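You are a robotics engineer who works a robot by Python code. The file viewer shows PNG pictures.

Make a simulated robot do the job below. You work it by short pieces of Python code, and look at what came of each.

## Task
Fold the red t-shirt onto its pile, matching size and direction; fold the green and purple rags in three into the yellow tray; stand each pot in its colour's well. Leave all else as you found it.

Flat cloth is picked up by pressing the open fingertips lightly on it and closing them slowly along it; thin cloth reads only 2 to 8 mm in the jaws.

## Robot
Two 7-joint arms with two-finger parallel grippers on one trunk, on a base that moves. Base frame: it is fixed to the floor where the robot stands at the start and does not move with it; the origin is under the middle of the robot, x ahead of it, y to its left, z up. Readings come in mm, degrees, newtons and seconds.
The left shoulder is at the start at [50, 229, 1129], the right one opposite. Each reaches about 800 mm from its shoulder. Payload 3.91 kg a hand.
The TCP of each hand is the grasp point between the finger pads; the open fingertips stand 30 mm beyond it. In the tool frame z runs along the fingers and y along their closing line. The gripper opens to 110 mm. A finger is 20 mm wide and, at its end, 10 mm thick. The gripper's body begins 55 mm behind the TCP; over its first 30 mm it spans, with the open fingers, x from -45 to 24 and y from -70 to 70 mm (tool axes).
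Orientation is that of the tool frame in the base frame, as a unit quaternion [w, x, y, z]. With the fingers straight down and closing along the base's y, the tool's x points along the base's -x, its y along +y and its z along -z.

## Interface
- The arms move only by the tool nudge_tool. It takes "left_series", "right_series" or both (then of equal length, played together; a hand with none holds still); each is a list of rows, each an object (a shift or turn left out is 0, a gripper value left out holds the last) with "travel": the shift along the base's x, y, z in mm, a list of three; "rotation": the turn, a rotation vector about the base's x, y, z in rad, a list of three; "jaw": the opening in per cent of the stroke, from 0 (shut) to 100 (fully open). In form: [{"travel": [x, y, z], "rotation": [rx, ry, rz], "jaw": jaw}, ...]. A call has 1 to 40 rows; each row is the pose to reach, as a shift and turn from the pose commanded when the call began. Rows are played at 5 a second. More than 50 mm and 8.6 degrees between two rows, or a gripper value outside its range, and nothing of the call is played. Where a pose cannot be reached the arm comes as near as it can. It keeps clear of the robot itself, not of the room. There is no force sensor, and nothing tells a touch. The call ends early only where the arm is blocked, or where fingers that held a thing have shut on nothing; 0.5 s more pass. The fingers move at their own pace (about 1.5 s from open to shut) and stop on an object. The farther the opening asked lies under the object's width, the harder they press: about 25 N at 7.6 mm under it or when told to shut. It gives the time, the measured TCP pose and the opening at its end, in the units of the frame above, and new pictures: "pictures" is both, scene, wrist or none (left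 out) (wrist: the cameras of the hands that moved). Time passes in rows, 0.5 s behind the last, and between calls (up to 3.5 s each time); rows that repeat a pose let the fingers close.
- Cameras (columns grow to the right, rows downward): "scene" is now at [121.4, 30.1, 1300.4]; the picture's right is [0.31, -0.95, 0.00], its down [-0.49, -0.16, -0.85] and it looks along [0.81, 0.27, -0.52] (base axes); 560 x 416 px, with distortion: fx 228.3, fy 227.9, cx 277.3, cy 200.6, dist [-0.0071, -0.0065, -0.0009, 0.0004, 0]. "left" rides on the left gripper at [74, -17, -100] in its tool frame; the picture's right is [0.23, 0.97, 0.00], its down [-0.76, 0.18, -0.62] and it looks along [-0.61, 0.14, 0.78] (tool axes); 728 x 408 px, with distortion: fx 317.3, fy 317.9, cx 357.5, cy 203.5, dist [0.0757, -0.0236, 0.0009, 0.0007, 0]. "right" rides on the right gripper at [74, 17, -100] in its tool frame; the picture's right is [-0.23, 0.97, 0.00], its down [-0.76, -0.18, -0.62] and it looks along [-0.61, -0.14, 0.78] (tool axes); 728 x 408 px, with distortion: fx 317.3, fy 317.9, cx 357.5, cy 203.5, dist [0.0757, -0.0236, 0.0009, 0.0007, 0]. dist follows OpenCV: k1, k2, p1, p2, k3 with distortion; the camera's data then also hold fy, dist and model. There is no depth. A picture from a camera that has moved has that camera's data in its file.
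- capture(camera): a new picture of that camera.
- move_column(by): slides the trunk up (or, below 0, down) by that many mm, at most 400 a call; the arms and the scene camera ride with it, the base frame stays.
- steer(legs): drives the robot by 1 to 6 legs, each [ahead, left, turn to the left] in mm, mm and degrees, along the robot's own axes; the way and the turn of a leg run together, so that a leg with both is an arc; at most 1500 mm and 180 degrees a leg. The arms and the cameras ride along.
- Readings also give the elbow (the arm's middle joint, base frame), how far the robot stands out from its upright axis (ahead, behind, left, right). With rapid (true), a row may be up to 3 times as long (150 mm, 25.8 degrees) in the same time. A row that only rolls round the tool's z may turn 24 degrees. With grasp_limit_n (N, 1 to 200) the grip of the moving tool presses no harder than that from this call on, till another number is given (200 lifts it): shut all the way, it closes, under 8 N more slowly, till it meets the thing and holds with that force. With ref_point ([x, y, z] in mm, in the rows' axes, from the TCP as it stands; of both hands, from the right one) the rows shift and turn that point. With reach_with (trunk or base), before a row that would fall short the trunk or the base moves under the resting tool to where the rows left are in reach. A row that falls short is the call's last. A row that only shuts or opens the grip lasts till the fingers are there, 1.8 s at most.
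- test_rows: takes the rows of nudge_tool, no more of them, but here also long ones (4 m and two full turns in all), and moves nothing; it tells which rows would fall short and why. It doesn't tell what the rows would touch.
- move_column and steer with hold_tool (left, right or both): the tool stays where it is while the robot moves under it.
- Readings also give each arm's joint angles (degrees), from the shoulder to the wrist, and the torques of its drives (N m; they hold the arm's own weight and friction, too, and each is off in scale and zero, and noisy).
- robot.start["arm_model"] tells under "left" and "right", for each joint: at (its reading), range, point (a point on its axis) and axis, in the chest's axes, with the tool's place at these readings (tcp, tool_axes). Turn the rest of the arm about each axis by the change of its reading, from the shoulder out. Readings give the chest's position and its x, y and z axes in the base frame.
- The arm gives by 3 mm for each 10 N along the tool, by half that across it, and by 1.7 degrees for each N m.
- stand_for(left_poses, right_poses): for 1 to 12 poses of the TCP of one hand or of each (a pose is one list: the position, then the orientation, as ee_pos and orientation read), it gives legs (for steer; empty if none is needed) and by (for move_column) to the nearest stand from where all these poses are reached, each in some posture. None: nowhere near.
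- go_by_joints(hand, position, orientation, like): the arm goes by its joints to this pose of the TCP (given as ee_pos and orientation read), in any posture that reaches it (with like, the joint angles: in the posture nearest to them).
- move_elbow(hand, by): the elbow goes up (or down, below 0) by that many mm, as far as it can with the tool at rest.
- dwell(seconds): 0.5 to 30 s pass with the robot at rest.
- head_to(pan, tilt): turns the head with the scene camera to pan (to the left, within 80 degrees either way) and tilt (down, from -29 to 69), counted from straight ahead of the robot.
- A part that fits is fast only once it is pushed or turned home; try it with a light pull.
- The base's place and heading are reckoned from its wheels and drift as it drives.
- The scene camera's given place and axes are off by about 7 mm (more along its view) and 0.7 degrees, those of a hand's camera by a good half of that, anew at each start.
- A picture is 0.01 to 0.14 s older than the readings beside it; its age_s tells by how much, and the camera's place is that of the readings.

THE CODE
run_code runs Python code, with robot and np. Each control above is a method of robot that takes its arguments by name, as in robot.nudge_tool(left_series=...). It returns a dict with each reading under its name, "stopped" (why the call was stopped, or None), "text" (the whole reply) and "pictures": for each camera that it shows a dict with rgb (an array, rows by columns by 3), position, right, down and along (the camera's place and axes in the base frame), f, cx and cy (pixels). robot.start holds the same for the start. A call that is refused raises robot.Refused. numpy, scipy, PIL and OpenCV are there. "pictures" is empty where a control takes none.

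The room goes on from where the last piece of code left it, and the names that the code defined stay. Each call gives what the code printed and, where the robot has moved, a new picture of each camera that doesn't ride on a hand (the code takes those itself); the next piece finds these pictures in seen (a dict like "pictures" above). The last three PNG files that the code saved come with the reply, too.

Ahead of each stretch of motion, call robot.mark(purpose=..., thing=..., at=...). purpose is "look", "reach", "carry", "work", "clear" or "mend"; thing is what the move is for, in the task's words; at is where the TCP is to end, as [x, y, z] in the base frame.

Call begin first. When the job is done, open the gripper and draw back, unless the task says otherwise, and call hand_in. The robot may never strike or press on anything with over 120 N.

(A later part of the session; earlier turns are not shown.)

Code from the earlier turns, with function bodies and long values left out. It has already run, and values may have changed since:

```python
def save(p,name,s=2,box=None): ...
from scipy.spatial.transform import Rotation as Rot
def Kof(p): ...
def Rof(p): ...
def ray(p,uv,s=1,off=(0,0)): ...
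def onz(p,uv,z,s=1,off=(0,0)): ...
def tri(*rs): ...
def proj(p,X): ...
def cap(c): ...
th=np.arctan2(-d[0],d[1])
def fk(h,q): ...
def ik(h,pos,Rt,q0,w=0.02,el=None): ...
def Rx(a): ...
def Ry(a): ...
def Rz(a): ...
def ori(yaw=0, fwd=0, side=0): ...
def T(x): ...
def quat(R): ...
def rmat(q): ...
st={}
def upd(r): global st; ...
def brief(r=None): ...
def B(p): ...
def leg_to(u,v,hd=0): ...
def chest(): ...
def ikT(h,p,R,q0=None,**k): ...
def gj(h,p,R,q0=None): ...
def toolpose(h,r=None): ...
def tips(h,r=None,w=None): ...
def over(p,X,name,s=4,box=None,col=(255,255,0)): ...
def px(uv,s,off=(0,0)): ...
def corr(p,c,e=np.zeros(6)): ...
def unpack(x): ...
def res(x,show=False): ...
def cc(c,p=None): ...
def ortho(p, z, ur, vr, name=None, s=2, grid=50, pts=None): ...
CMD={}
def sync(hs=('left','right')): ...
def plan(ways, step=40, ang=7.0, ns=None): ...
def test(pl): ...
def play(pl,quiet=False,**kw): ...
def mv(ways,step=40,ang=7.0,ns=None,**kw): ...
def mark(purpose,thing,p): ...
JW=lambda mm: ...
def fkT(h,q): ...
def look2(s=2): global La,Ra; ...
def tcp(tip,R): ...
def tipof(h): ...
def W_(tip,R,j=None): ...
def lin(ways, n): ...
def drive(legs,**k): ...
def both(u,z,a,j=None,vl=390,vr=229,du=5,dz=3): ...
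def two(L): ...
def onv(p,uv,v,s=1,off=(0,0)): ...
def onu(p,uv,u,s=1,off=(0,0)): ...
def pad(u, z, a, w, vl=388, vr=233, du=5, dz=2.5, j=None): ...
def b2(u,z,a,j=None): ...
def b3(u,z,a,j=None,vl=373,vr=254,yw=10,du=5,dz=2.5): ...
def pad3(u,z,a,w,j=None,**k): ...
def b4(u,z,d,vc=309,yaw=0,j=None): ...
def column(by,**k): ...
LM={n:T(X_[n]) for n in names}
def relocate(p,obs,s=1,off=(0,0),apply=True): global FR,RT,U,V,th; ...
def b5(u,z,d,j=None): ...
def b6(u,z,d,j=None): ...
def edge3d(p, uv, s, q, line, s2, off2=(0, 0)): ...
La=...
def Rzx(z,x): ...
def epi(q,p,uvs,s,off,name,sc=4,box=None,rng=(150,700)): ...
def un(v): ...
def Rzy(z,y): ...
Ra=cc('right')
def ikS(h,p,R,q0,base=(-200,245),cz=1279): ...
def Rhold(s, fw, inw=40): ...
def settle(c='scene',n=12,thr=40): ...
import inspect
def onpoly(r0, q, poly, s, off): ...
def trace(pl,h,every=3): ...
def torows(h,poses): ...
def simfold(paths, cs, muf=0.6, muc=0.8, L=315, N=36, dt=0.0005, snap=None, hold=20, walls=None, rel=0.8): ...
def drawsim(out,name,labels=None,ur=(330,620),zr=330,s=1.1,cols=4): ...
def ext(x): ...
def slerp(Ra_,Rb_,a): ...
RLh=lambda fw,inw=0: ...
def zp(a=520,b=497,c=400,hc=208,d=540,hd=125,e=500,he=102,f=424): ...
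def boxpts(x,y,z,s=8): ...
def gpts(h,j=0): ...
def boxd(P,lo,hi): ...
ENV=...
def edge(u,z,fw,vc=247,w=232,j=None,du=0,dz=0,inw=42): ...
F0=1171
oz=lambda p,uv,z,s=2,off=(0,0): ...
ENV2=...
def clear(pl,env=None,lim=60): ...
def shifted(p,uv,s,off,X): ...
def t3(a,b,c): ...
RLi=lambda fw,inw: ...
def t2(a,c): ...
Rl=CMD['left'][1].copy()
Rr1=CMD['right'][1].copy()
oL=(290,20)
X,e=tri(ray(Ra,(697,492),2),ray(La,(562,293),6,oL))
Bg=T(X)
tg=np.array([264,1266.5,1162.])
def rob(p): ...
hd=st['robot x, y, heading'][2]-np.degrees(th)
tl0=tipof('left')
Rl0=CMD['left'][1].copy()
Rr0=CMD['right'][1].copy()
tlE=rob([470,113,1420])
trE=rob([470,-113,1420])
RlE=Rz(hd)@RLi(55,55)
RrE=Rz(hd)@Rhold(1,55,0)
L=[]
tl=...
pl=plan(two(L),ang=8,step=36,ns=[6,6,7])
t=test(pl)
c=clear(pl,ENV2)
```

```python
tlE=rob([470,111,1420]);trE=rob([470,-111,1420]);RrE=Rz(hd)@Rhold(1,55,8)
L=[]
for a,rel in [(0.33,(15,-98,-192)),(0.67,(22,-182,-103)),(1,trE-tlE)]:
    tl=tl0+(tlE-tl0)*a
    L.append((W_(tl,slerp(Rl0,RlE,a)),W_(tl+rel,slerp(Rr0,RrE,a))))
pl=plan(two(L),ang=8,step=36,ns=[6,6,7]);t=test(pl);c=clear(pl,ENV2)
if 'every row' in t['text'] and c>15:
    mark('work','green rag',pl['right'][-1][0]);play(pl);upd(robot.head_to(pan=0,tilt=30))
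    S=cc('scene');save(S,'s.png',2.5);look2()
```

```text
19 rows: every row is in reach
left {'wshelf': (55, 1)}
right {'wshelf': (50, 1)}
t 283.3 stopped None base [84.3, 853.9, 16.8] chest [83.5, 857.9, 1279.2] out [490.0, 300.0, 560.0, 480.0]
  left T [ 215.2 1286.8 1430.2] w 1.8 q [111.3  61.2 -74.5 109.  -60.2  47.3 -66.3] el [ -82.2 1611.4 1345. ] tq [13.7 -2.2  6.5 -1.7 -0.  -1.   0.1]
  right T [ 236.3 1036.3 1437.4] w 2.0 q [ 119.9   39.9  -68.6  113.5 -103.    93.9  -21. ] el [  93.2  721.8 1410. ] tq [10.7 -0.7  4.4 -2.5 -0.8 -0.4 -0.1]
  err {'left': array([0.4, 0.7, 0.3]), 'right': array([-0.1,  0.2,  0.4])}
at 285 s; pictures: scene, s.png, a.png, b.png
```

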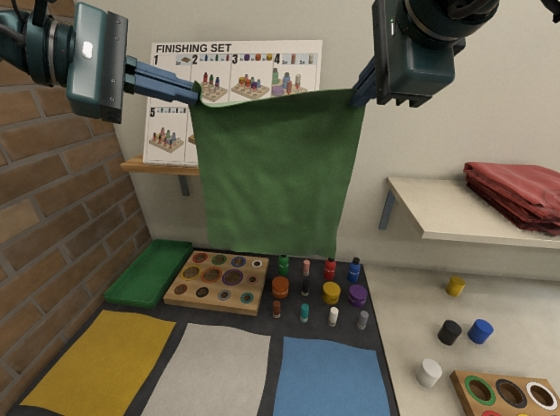

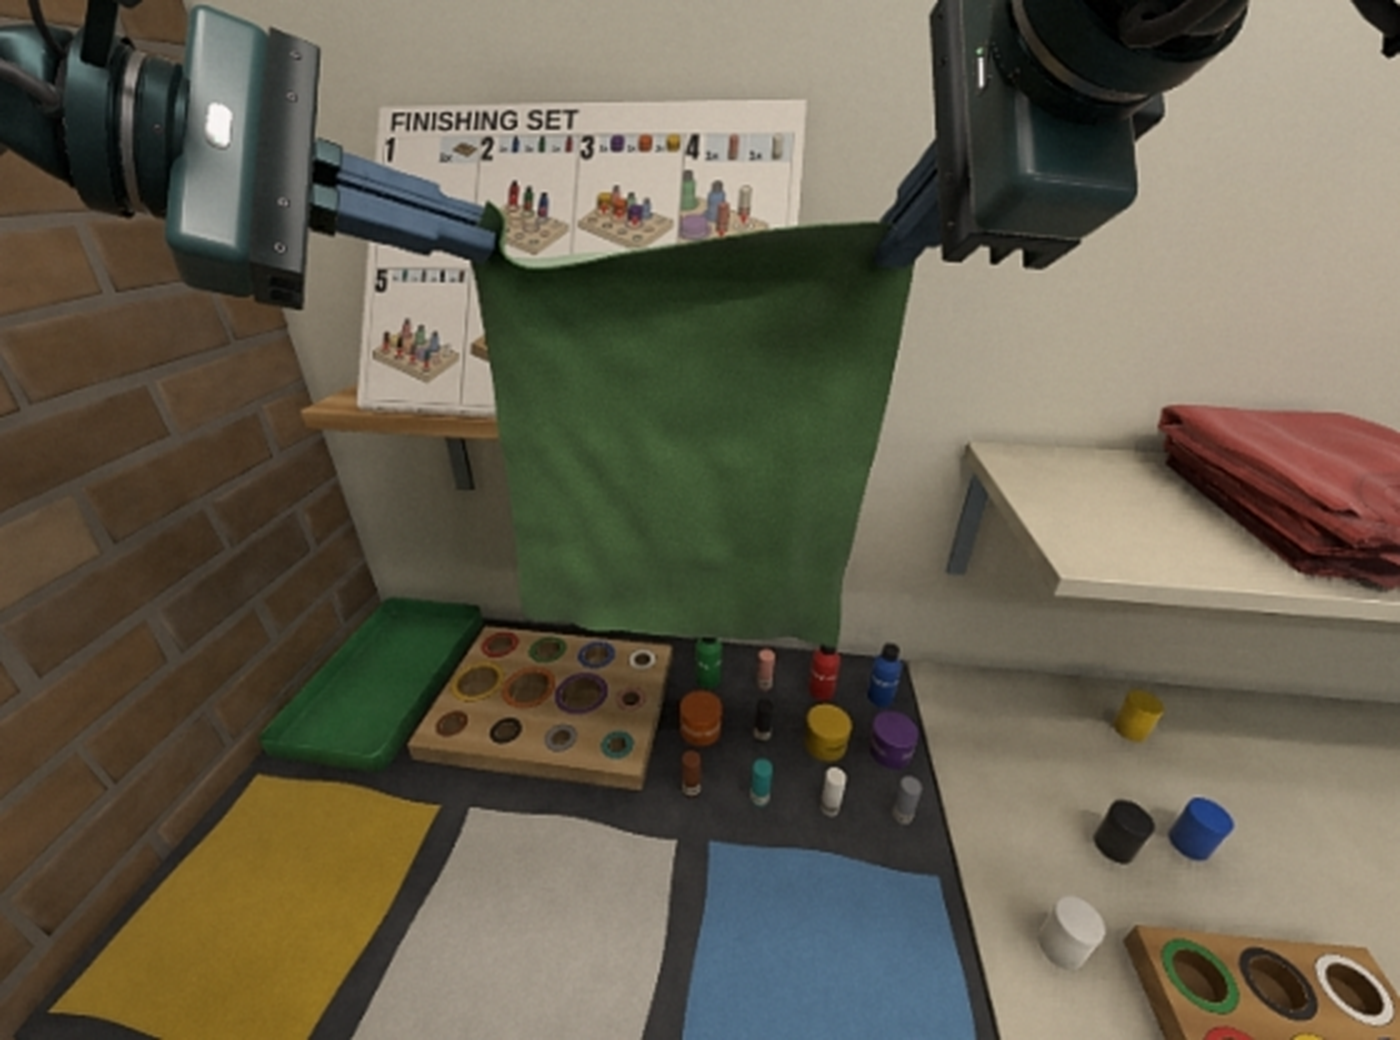

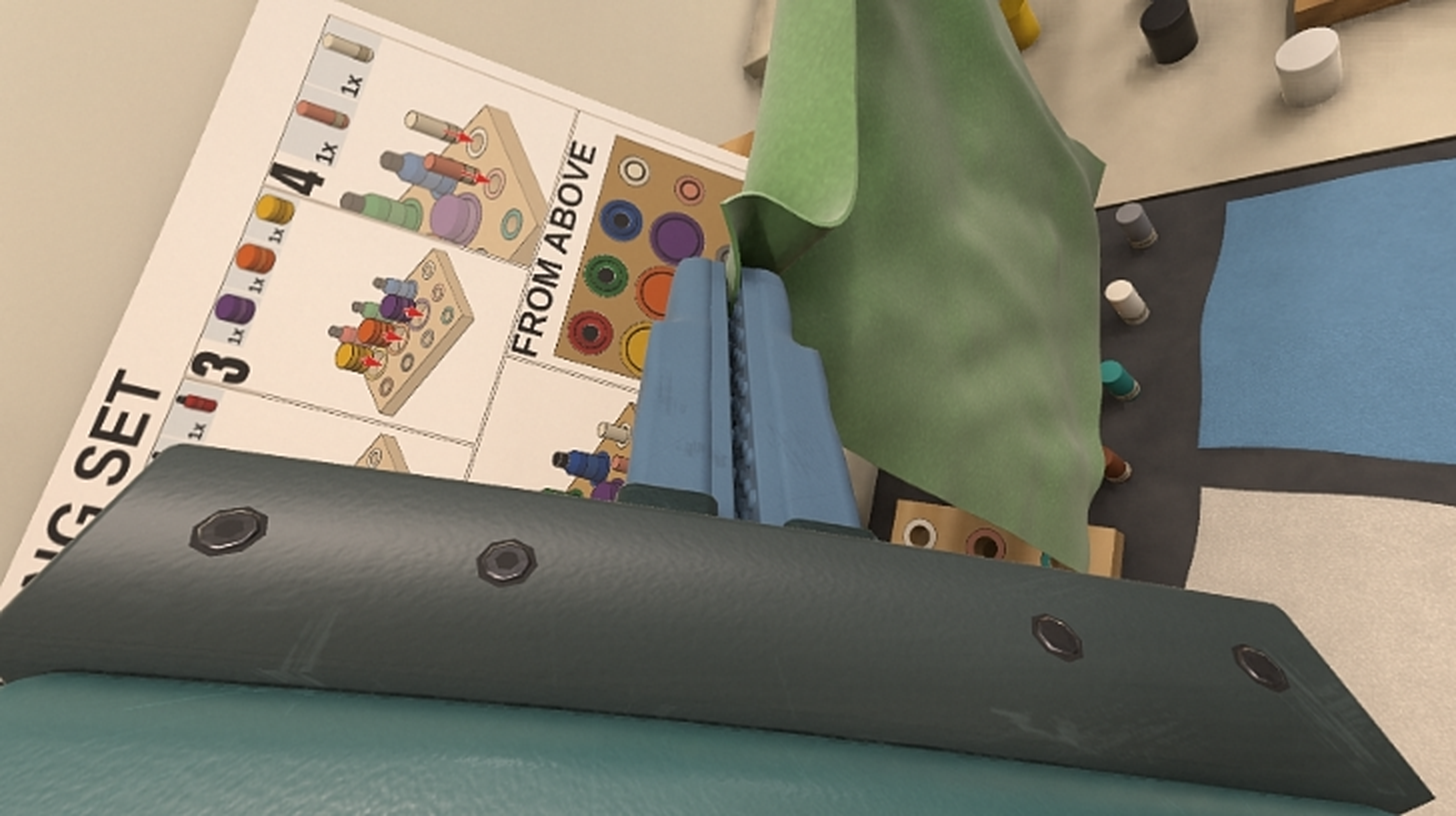

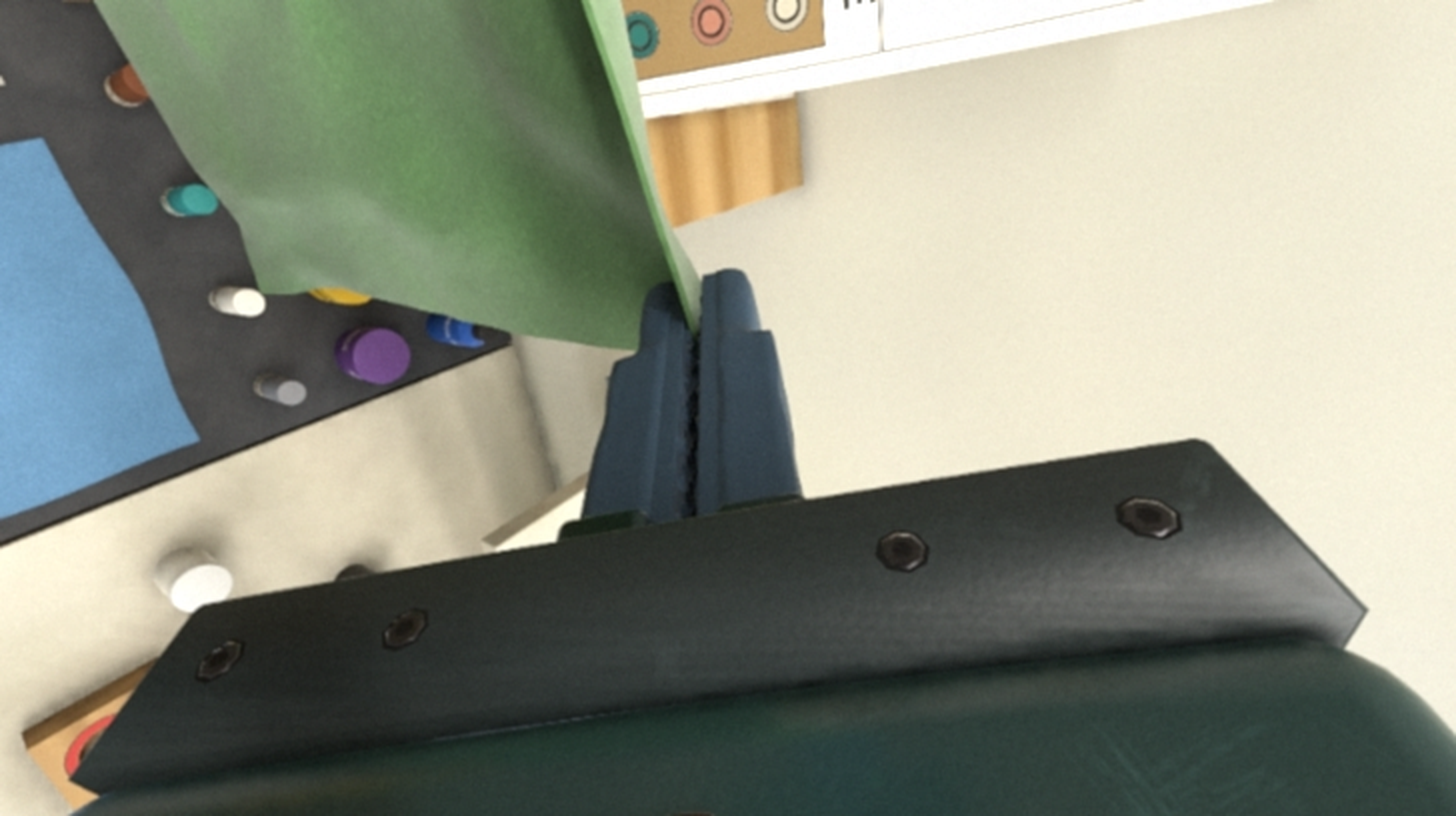

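```python
S=cc('scene');look2();save(S,'s.png',5,(180,70,380,270))
```

```text
at 285 s; pictures: a.png, b.png, s.png
```

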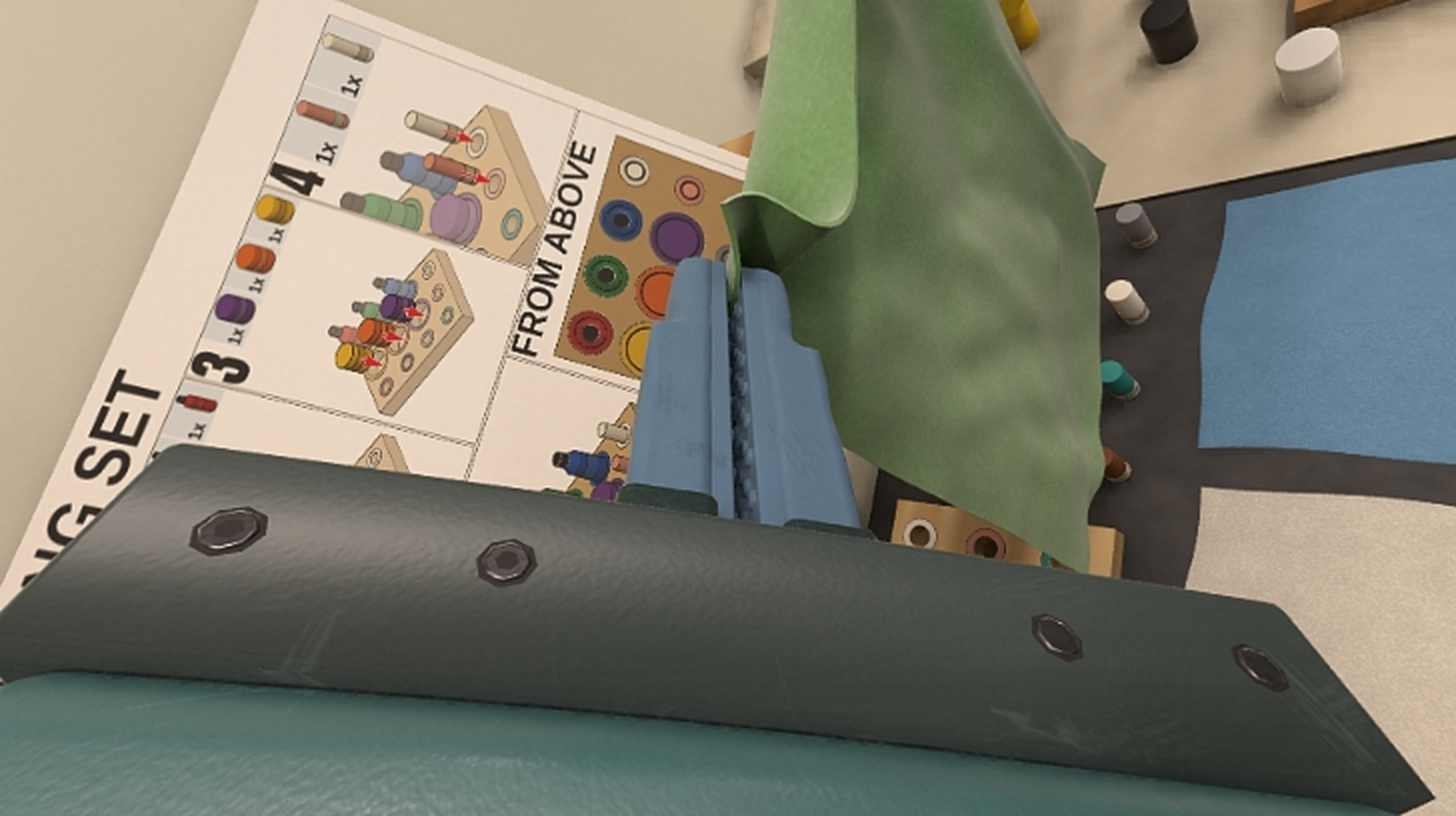

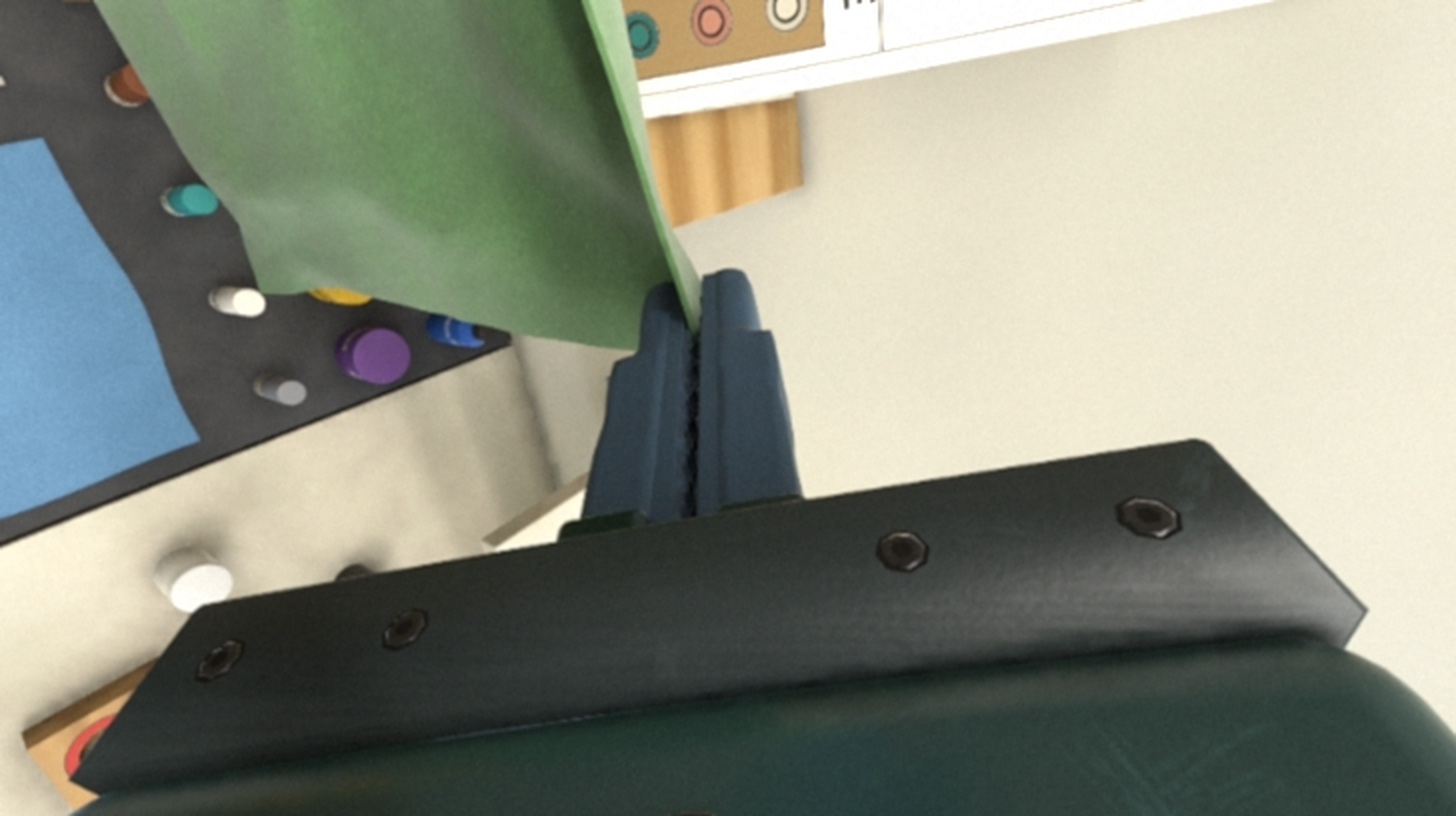

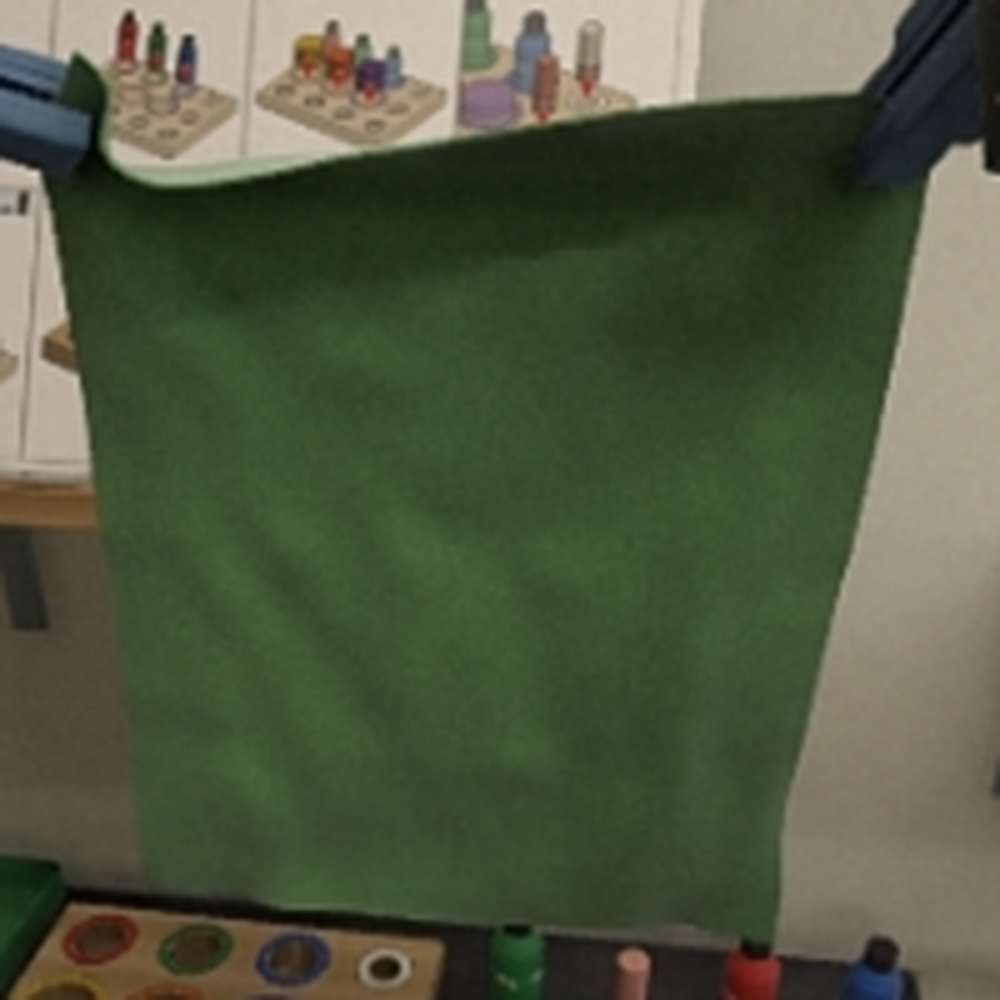

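```python
oS=(180,70)
def rel(P):
    x,y,a=st['robot x, y, heading'];b=T([x,y,0]);return (Rz(-hd)@(P-[b[0],b[1],0])).round(0)
X1,e=tri(ray(S,(152,893),5,oS),ray(La,(1088,571),2));print('BL',rel(T(X1)),e)
X2,e=tri(ray(S,(776,945),5,oS),ray(La,(1106,163),2),ray(Ra,(260,293),2));print('BR',rel(T(X2)),e,np.linalg.norm(X1-X2))
X3,e=tri(ray(S,(76,53),5,oS),ray(La,(722,206),2));print('A',rel(T(X3)),e,CMD['left'][1].T@(T(X3)-tipof('left')))
X4,e=tri(ray(S,(150,188),5,oS),ray(La,(845,220),2));print('flap',rel(T(X4)),e)
```

```text
BL [ 479.  136. 1136.] [3.6, 3.6]
BR [ 471. -120. 1116.] [2.6, 2.7, 3.3] 256.70306262021273
A [ 451.  107. 1442.] [0.9, 0.9] [ 25.5  -6.7 -12.8]
flap [ 448.   92. 1409.] [0.2, 0.2]
at 285 s; pictures: none, as the robot has not moved
```

```python
def legs_to(pts):
    x,y,a=st['robot x, y, heading'];cur=np.array([x,y]);out=[]
    for u,v,h_ in pts:
        tgt=B([u,v,0])[:2];dth=np.degrees(th)+h_-a;d=tgt-cur;t=np.radians(dth);k=1 if abs(t)<1e-6 else (t/2)/np.sin(t/2);am=np.radians(a)+t/2
        out.append([float(k*(d[0]*np.cos(am)+d[1]*np.sin(am))),float(k*(-d[0]*np.sin(am)+d[1]*np.cos(am))),float(dth)]);cur=tgt;a+=dth
    return out
lg=legs_to([(-275,990,5),(-205,247,0)]);print(lg)
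mark('carry','green rag',[265,358,1435])
drive(lg)
S=cc('scene');save(S,'s.png',2.5)
for n in ['w_green','w_black','w_white','w_red','w_yellow','w_blue','s_FR','s_FL','y_FR','t_BL']: print(n,(proj(S,B(LM[n]))[0]*2.5+.75).round(0))
```

```text
[[-65.53178758908308, -97.58124915434335, -2.2639868659965234], [37.536080131074954, -745.5827439516203, -5.0]]
t 290.0 stopped stopped in leg 2: the robot was blocked (the scanner: something stands in the base's way); the commanded pose is now the measured one base [60.5, 701.8, 14.1] chest [59.2, 700.0, 1279.1] out [490.0, 300.0, 560.0, 480.0]
  left T [ 173.3 1113.7 1430.3] w 1.8 q [111.4  61.1 -74.5 109.1 -60.4  47.3 -66. ] el [-107.7 1452.4 1345.1] tq [13.2 -2.3  6.7 -1.9  0.1 -1.   0. ]
  right T [ 183.2  863.2 1437.1] w 2.0 q [ 120.    39.8  -68.8  113.4 -103.    94.1  -21.3] el [  24.6  556.1 1411. ] tq [11.3 -0.9  4.4 -2.8 -0.8 -0.3 -0.1]
  base T [-268.9  948.     0. ] 4.563986865996522
w_green [979. 880.]
w_black [1047.  884.]
w_white [1115.  889.]
w_red [1003.  958.]
w_yellow [1079.  963.]
w_blue [1152.  966.]
s_FR [1700.  559.]
s_FL [830. 527.]
y_FR [1638.  499.]
t_BL [776. 625.]
at 290 s; pictures: scene, s.png
```

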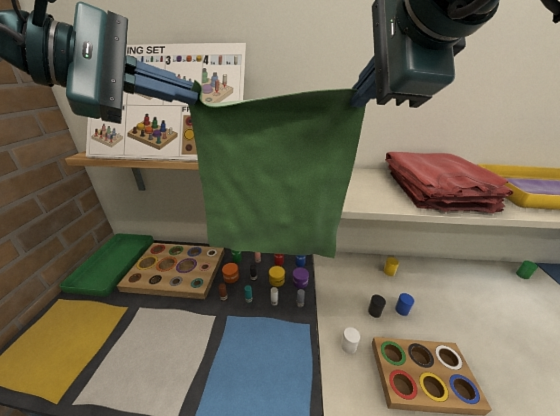

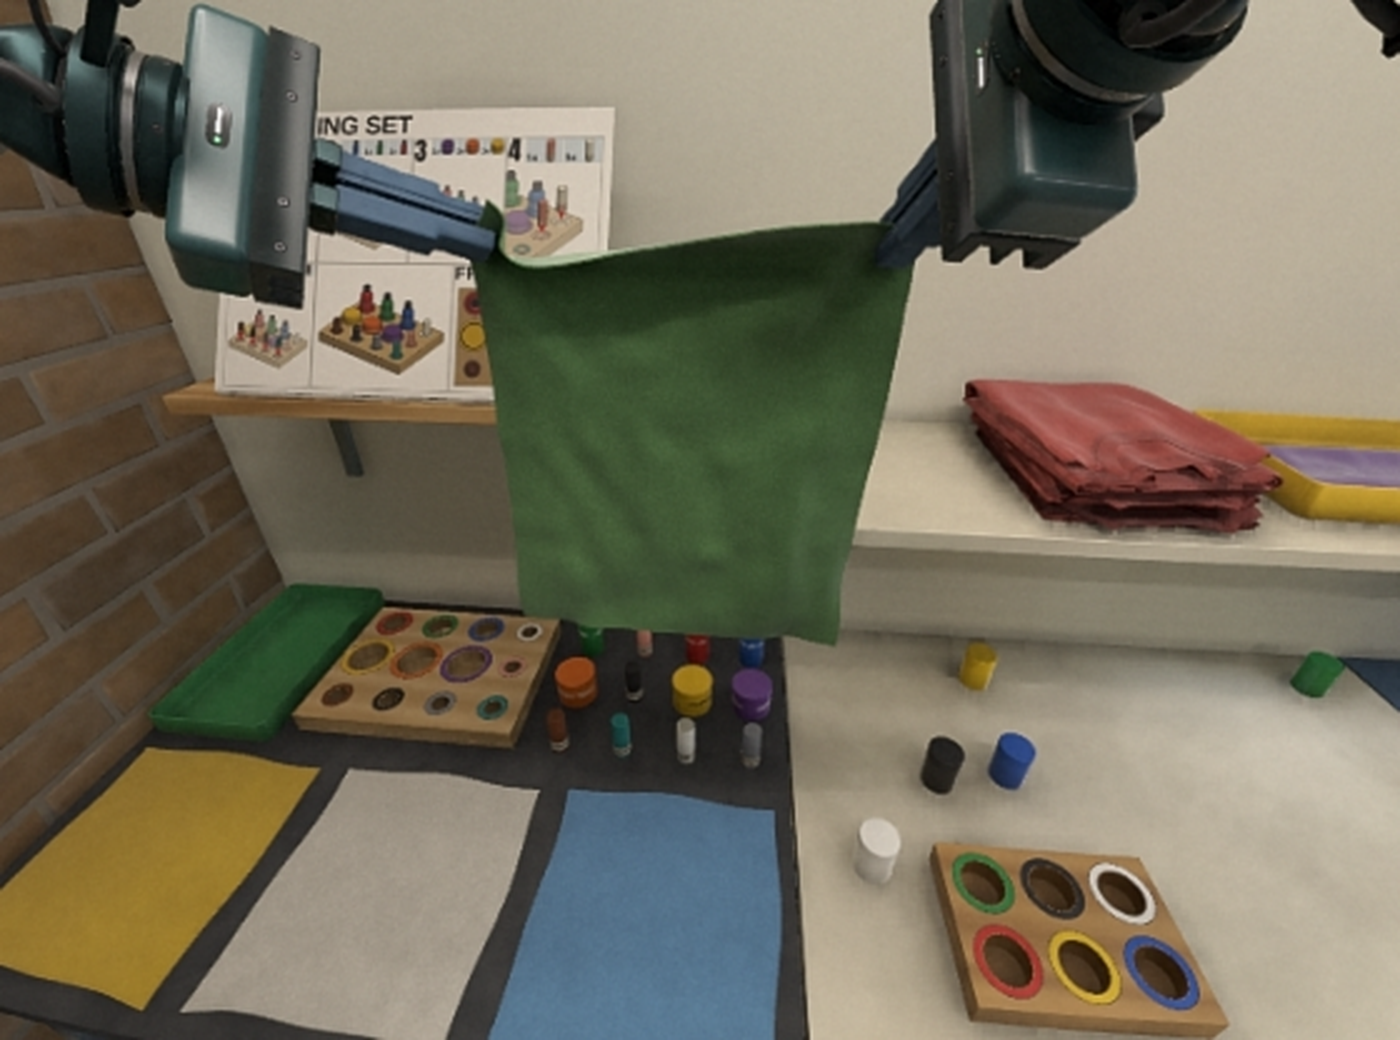

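```python
lg=legs_to([(-325,900,2),(-315,300,0),(-200,247,0)]);print(lg)
mark('carry','green rag',[270,358,1435])
drive(lg)
S=cc('scene');save(S,'s.png',2.5)
for n in ['w_green','w_black','w_white','w_red','w_yellow','w_blue','s_FR','s_FL','y_FR','t_BL']: print(n,(proj(S,B(LM[n]))[0]*2.5+.75).round(0))
```

```text
[[-58.71929947459015, -44.67646180660414, -2.5639868659965224], [-0.4729909239862134, -600.1136082039826, -2.0], [115.0, -53.000000000000014, 0.0]]
t 298.0 stopped None base [245.7, 15.5, 8.8] chest [247.4, 17.5, 1279.3] out [490.0, 300.0, 560.0, 480.0]
  left T [ 259.2  368.2 1429.9] w 1.8 q [111.5  61.1 -74.6 109.1 -60.4  47.3 -66. ] el [   9.4  731.2 1344.9] tq [12.8 -2.5  6.8 -2.1  0.1 -0.9 -0. ]
  right T [ 246.1  118.1 1437. ] w 2.0 q [ 120.    39.7  -68.8  113.4 -103.    94.1  -21.3] el [  60.4 -172.8 1411. ] tq [10.9 -0.7  4.5 -3.1 -0.8 -0.4 -0.1]
  base T [-200.   240.5    0. ] -0.7360131340034766
w_green [213. 931.]
w_black [283. 933.]
w_white [354. 934.]
w_red [ 161. 1018.]
w_yellow [ 237. 1021.]
w_blue [ 316. 1022.]
s_FR [966. 561.]
s_FL [-37. 565.]
y_FR [866. 497.]
t_BL [286. 652.]
at 298 s; pictures: scene, s.png
```

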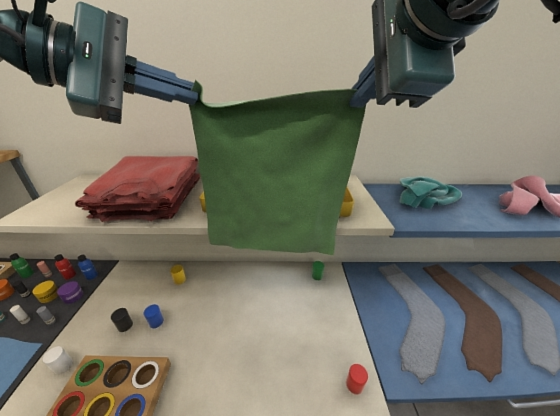

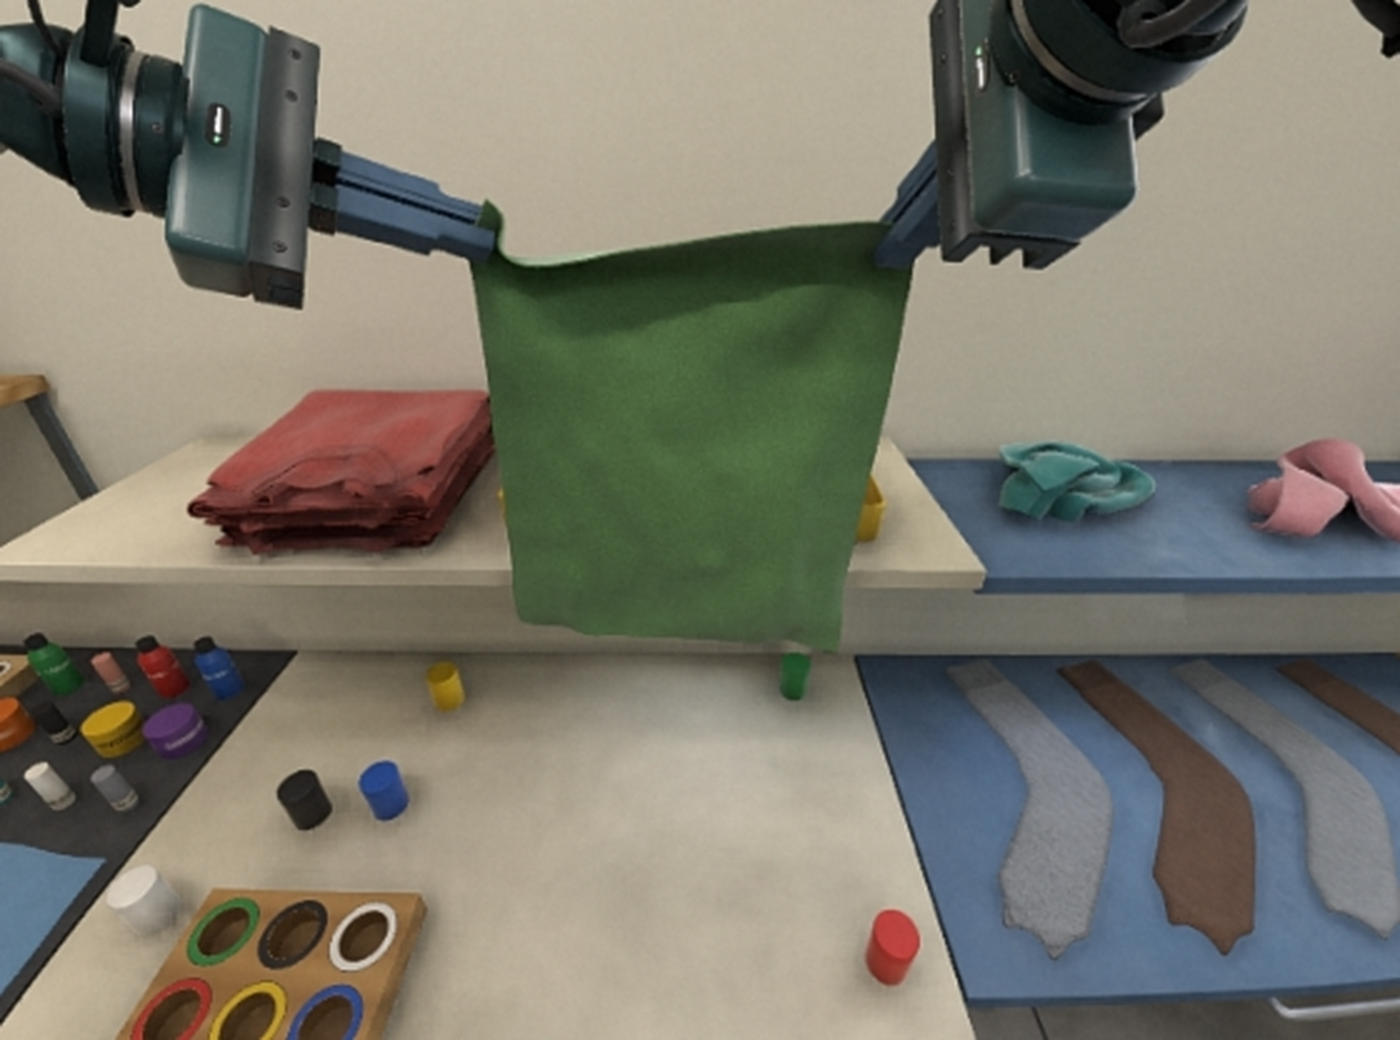

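```python
save(S,'s.png',8,(330,160,410,280));save(S,'a.png',8,(40,345,180,416));save(S,'b.png',8,(80,245,200,340))
print({n:LM[n] for n in ['s_FR','y_FR','t_BL','w_green','w_white']})
```

```text
{'s_FR': array([ 317.1,    1.5, 1167.6]), 'y_FR': array([ 358.3,   82. , 1207.7]), 't_BL': array([585.1, 875.2, 800.2]), 'w_green': array([181.1, 689.1, 835. ]), 'w_white': array([182. , 554.2, 834.9])}
at 298 s; pictures: s.png, a.png, b.png
```

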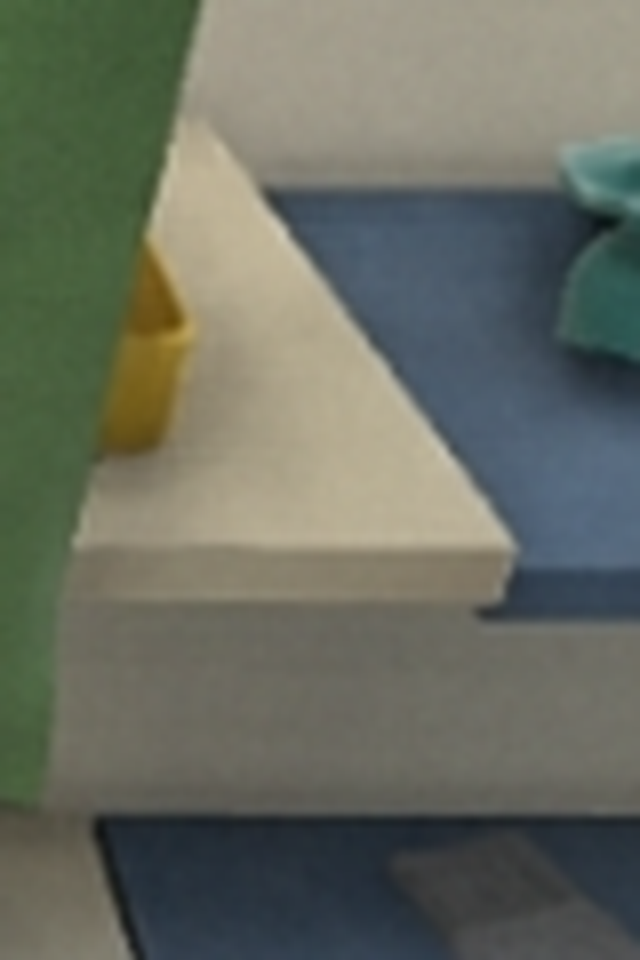

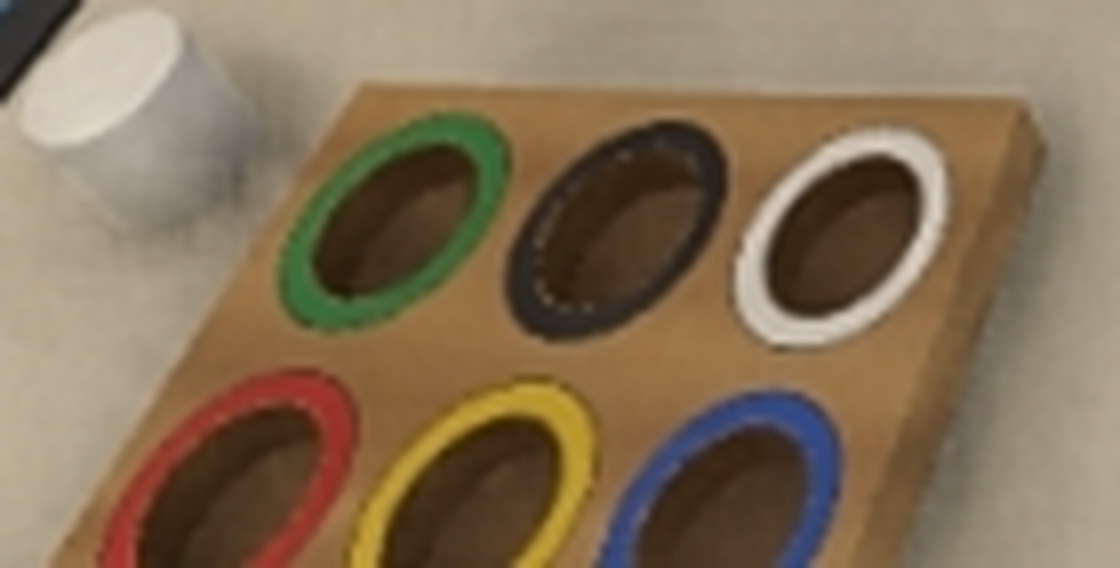

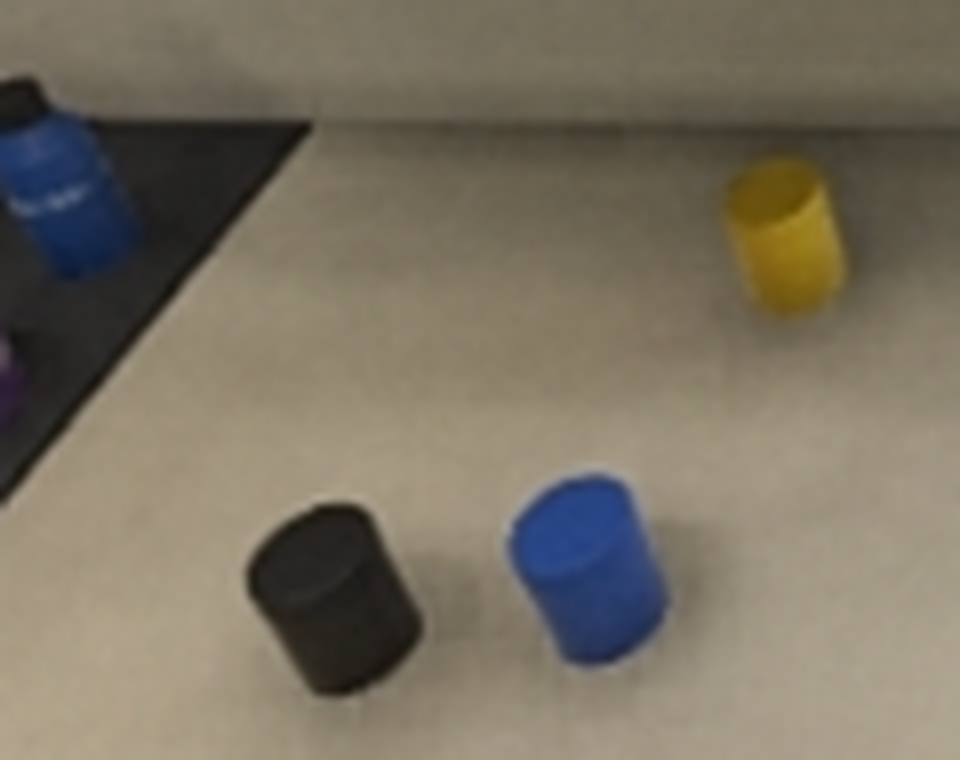

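```python
P_=lambda uv,s,off: tuple((np.array(uv)+.5)/s-.5+np.array(off))
relocate(S,{'s_FR':P_((518,547),8,(330,160)),'y_FR':P_((196,331),8,(330,160)),'w_green':P_((396,220),8,(40,345)),'w_black':P_((618,228),8,(40,345)),'w_white':P_((843,236),8,(40,345)),'t_BL':P_((316,122),8,(80,245))},1)
x,y,a=st['robot x, y, heading'];print('base',T([x,y,0]),a-np.degrees(th),tipof('left'),tipof('right'))
src=inspect.getsource(simfold).replace("def simfold(","def simfold2(").replace("Nn=np.maximum(0,np.where(x.imag<1,kc*(1-x.imag)-300*v.imag,0))","z0=1+np.interp(x.real,[392,402,425,460,500,512,520],[0,9,19,8,13,10,0]);Nn=np.maximum(0,np.where(x.imag<z0,kc*(z0-x.imag)-300*v.imag,0))")
exec(src)
def zp(a=499,b=478,hb=294,c=368,hc=210,d=512,hd=131,e=488,he=108,f=432,hf=42):
    return [(0,a,345,24),(0.8,a,345,24),(1.2,a,322,24),(1.8,b,hb,26),(3.0,c,hc,34),(3.4,c,hc,34),(4.8,d,hd,35),(5.4,e,he,42),(6.8,f,hf,56),(7.1,f,hf,56)]
var=[dict(),dict(c=372,hc=212,d=510,hd=128),dict(c=376,hc=208,d=508,hd=130,f=430)]
cs=[15,17,19,21]
o=simfold2([zp(**v) for v in var for c_ in cs],cs*3,0.9,0.8,L=322,snap=[3.3,4.8,5.4,7.0]);drawsim(o,'s.png',zr=240)
for k,x in enumerate(list(o.values())[-1]): print(k//4,cs[k%4],ext(x))
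```

```text
shift [-12.46, -6.14, -1.1] res [ 0.3 -0.2 -0.4  0.   0.1  0.  -0.   0.1 -0.   0.   0.2  0.1 -0.6]
base [-192.2  243.     0. ] 0.3642914536402433 [ 278.7  354.9 1420.1] [ 280.4  133.5 1419.9]
0 15 ([516, 409, 503, 408], 28)
0 17 ([508, 397, 494, 404], 30)
0 19 ([508, 393, 493, 414], 32)
0 21 ([511, 391, 493, 417], 32)
1 15 ([517, 401, 496, 401], 27)
1 17 ([508, 393, 495, 413], 29)
1 19 ([509, 392, 492, 413], 31)
1 21 ([511, 391, 493, 419], 33)
2 15 ([521, 398, 489, 402], 27)
2 17 ([509, 393, 492, 406], 29)
2 19 ([510, 392, 491, 412], 31)
2 21 ([513, 394, 491, 413], 33)
at 298 s; pictures: s.png
```

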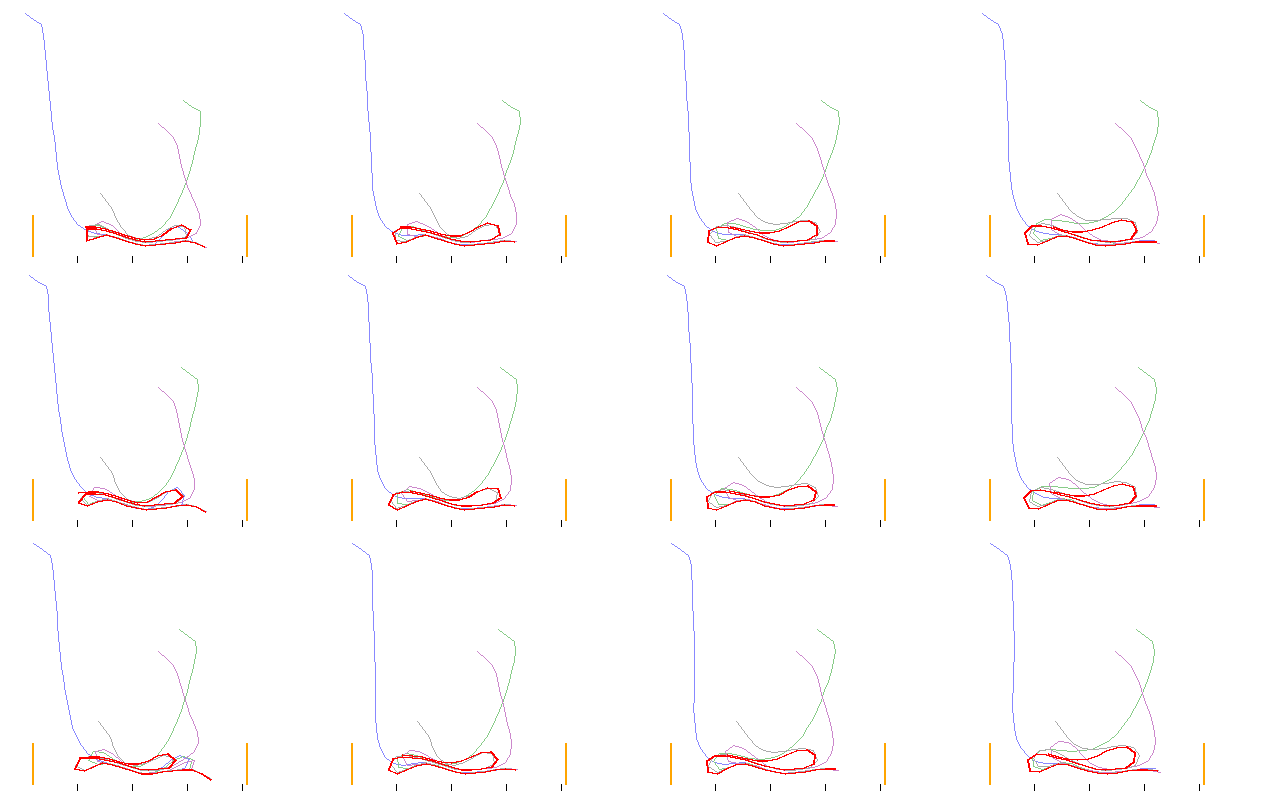

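```python
def mism(R):
    # left hand: tool +y is the underside of the top layer
    n=-R[:,1];ax=np.cross(n,[0,0,1]);an=np.arccos(n[2]);Q=Rot.from_rotvec(un(ax)*an).as_matrix();f=Q@R[:,2]
    return round(np.degrees(an)),round((np.degrees(np.arctan2(f[1],f[0]))+110+180)%360-180)
tipF=np.array([444,357,1171+40.])
import io,contextlib
for nm,R in [(f'{fw},{iw},{yw}',Rz(yw)@RLi(fw,iw)) for fw,iw,yw in [(34,50,0),(34,60,0),(34,40,-20),(34,30,-40),(34,20,-60),(30,10,-70),(30,0,-80),(40,20,-50),(25,20,-50),(25,10,-60),(45,40,-25)]]:
    w=W_(tipF,R,JW(16))
    with contextlib.redirect_stdout(io.StringIO()) as b_: c=clear({'left':[w]})
    q,e,el,wr=ikT('left',w[0],R)
    print(nm,'bend,twist',mism(R),'f',R[:,2].round(2),b_.getvalue().strip(),q.round(0),round(e,1))
```

```text
34,50,0 bend,twist (56, 60) f [ 0.4 -0.8 -0.5] left {'shelf': (32, 1), 'rimF': (11, 1), 'rimL': (9, 1), 'pile': (-15, 1)} [ 90.  41. -81.  74. -57.  52. -85.] 0.0
34,60,0 bend,twist (56, 50) f [ 0.3 -0.9 -0.4] left {'shelf': (20, 1), 'rimF': (12, 1), 'rimL': (3, 1), 'pile': (-30, 1)} [ 83.  40. -73.  67. -48.  56. -97.] 0.0
34,40,-20 bend,twist (56, 50) f [ 0.2 -0.8 -0.6] left {'shelf': (43, 1), 'rimF': (30, 1), 'rimL': (11, 1), 'pile': (-13, 1)} [  92.   33.  -79.   58.  -54.   70. -101.] 0.0
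34,30,-40 bend,twist (56, 40) f [ 0.1 -0.7 -0.7] left {'shelf': (47, 1), 'rimF': (45, 1), 'rimL': (12, 1), 'pile': (-12, 1)} [  95.   24.  -79.   43.  -56.   84. -119.] 0.0
34,20,-60 bend,twist (56, 30) f [-0.  -0.6 -0.8] left {'shelf': (50, 1), 'rimL': (14, 1), 'pile': (-9, 1)} [  97.   15.  -79.   27.  -59.   94. -139.] 0.1
30,10,-70 bend,twist (60, 30) f [ 0.  -0.5 -0.8] left {'shelf': (55, 1), 'rimL': (18, 1), 'pile': (-1, 1)} [ 100.   15.  -83.   33.  -63.   92. -141.] 0.1
30,0,-80 bend,twist (60, 30) f [ 0.1 -0.5 -0.9] left {'shelf': (57, 1), 'rimL': (20, 1), 'pile': (4, 1)} [ 100.   21.  -85.   45.  -65.   86. -144.] 0.0
40,20,-50 bend,twist (50, 40) f [ 0.1 -0.7 -0.7] left {'shelf': (47, 1), 'rimF': (42, 1), 'rimL': (11, 1), 'pile': (-14, 1)} [  95.   28.  -80.   52.  -58.   77. -124.] 0.0
25,20,-50 bend,twist (65, 40) f [-0.  -0.5 -0.8] left {'shelf': (55, 1), 'rimL': (19, 1), 'pile': (1, 1)} [ 100.   14.  -84.   31.  -62.   93. -124.] 0.1
25,10,-60 bend,twist (65, 40) f [ 0.1 -0.5 -0.9] left {'shelf': (58, 1), 'rimL': (21, 1), 'pile': (8, 1)} [ 101.   17.  -87.   40.  -65.   89. -127.] 0.1
45,40,-25 bend,twist (45, 45) f [ 0.2 -0.8 -0.5] left {'shelf': (27, 1), 'rimF': (22, 1), 'rimL': (5, 1), 'pile': (-28, 1)} [  88.   36.  -75.   62.  -53.   65. -113.] 0.0
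at 298 s; pictures: none, as the robot has not moved
```

```python
def cl1(h,w,env=ENV):
    P=gpts(h,w[2])@w[1].T+w[0];return min(boxd(P,lo,hi) for lo,hi in env.values())
for hF in (42,52):
    tipF=np.array([444,350,1171+hF]);res=[]
    for fw in (15,22,30,38):
        for iw in (-10,0,10,20,30,40,50):
            for yw in (0,-20,-40,-60,-80):
                R=Rz(yw)@RLi(fw,iw);w=W_(tipF,R,JW(14))
                if np.linalg.norm(tipF-220*R[:,2]-[-142,472,1279])>590: continue
                c=cl1('left',w)
                if c>=9: res.append((mism(R)[1],mism(R)[0],fw,iw,yw,round(c)))
    res.sort();print(hF,res[:12])
```

```text
42 [(30, 60, 30, 0, -80, 9), (30, 68, 22, 0, -80, 24), (40, 60, 30, -10, -80, 12), (40, 68, 22, -10, -80, 27), (40, 75, 15, -10, -80, 38), (50, 60, 30, 0, -60, 13), (50, 68, 22, 0, -60, 26), (50, 68, 22, 20, -40, 16), (50, 75, 15, 0, -60, 37), (60, 60, 30, -10, -60, 20), (60, 60, 30, 10, -40, 17), (60, 68, 22, -10, -60, 33)]
52 [(30, 60, 30, 0, -80, 17), (40, 60, 30, -10, -80, 20), (40, 60, 30, 10, -60, 13), (40, 68, 22, -10, -80, 35), (40, 75, 15, -10, -80, 46), (50, 60, 30, 0, -60, 20), (50, 60, 30, 20, -40, 12), (50, 68, 22, 0, -60, 34), (50, 68, 22, 40, -20, 10), (50, 75, 15, 0, -60, 45), (60, 52, 38, -10, -60, 14), (60, 52, 38, 10, -40, 12)]
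at 298 s; pictures: none, as the robot has not moved
```

```python
def edge2(u,h,fw,iwL=50,ywL=0,fwL=None,du=0,dz=-14,vc=243,w=224,iwR=8,j=None):
    return (W_([u+du,vc+w/2,F0+h+dz],Rz(ywL)@RLi(fw if fwL is None else fwL,iwL),j),W_([u,vc-w/2,F0+h],Rhold(1,fw,iwR),j))
G=[edge2(285,320,60,54),edge2(320,362,64,52),edge2(480,360,68,46),edge2(499,326,66,46)]
G2=[edge2(476,294,64,47),edge2(378,219,56,52),edge2(517,134,55,48,du=-3),edge2(492,110,48,36,-22,44,du=3,dz=-10),edge2(436,46,34,10,-60,26,du=5,dz=0)]
pl=plan(two(G+G2),ang=8,step=45);t=test({h:[(p,R,0) for p,R,j in v] for h,v in two(G+G2).items()});clear(pl)
pl=plan(two(G),ns=[4,4,9,4]);t=test(pl);c=clear(pl)
if 'every row' in t['text'] and c>20:
    mark('carry','green rag',pl['left'][-1][0]);play(pl);upd(robot.dwell(seconds=1.0))
    S=cc('scene');save(S,'s.png',4,(170,10,400,230));look2()
```

```text
9 rows: every row is in reach
left {'rimL': (33, 26), 'pile': (12, 26), 'wall': (51, 21)}
right {'rimF': (43, 26), 'rimR': (40, 26)}
21 rows: every row is in reach
left {}
right {}
t 305.8 stopped None base [246.2, 15.4, 8.8] chest [247.0, 17.7, 1279.6] out [700.0, 300.0, 420.0, 390.0]
  left T [ 479.4  376.8 1491.8] w 1.8 q [110.1  27.2 -71.2  50.5 -64.9  54.2 -97. ] el [ 121.1  601.4 1383.1] tq [21.6 -1.1  5.5 -0.2  0.3 -0.9  0.1]
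  right T [ 471.1  127.6 1508.9] w 2.0 q [ 116.3   21.2  -73.3   63.  -117.2   69.5  -51. ] el [ 124.8  -75.6 1416. ] tq [16.3  0.6  4.4 -0.8 -0.6 -0.6 -0.1]
  err {'left': array([-0.6,  0.2,  0.3]), 'right': array([-0.7,  0.8, -0.2])}
at 307 s; pictures: scene, s.png, a.png, b.png
```

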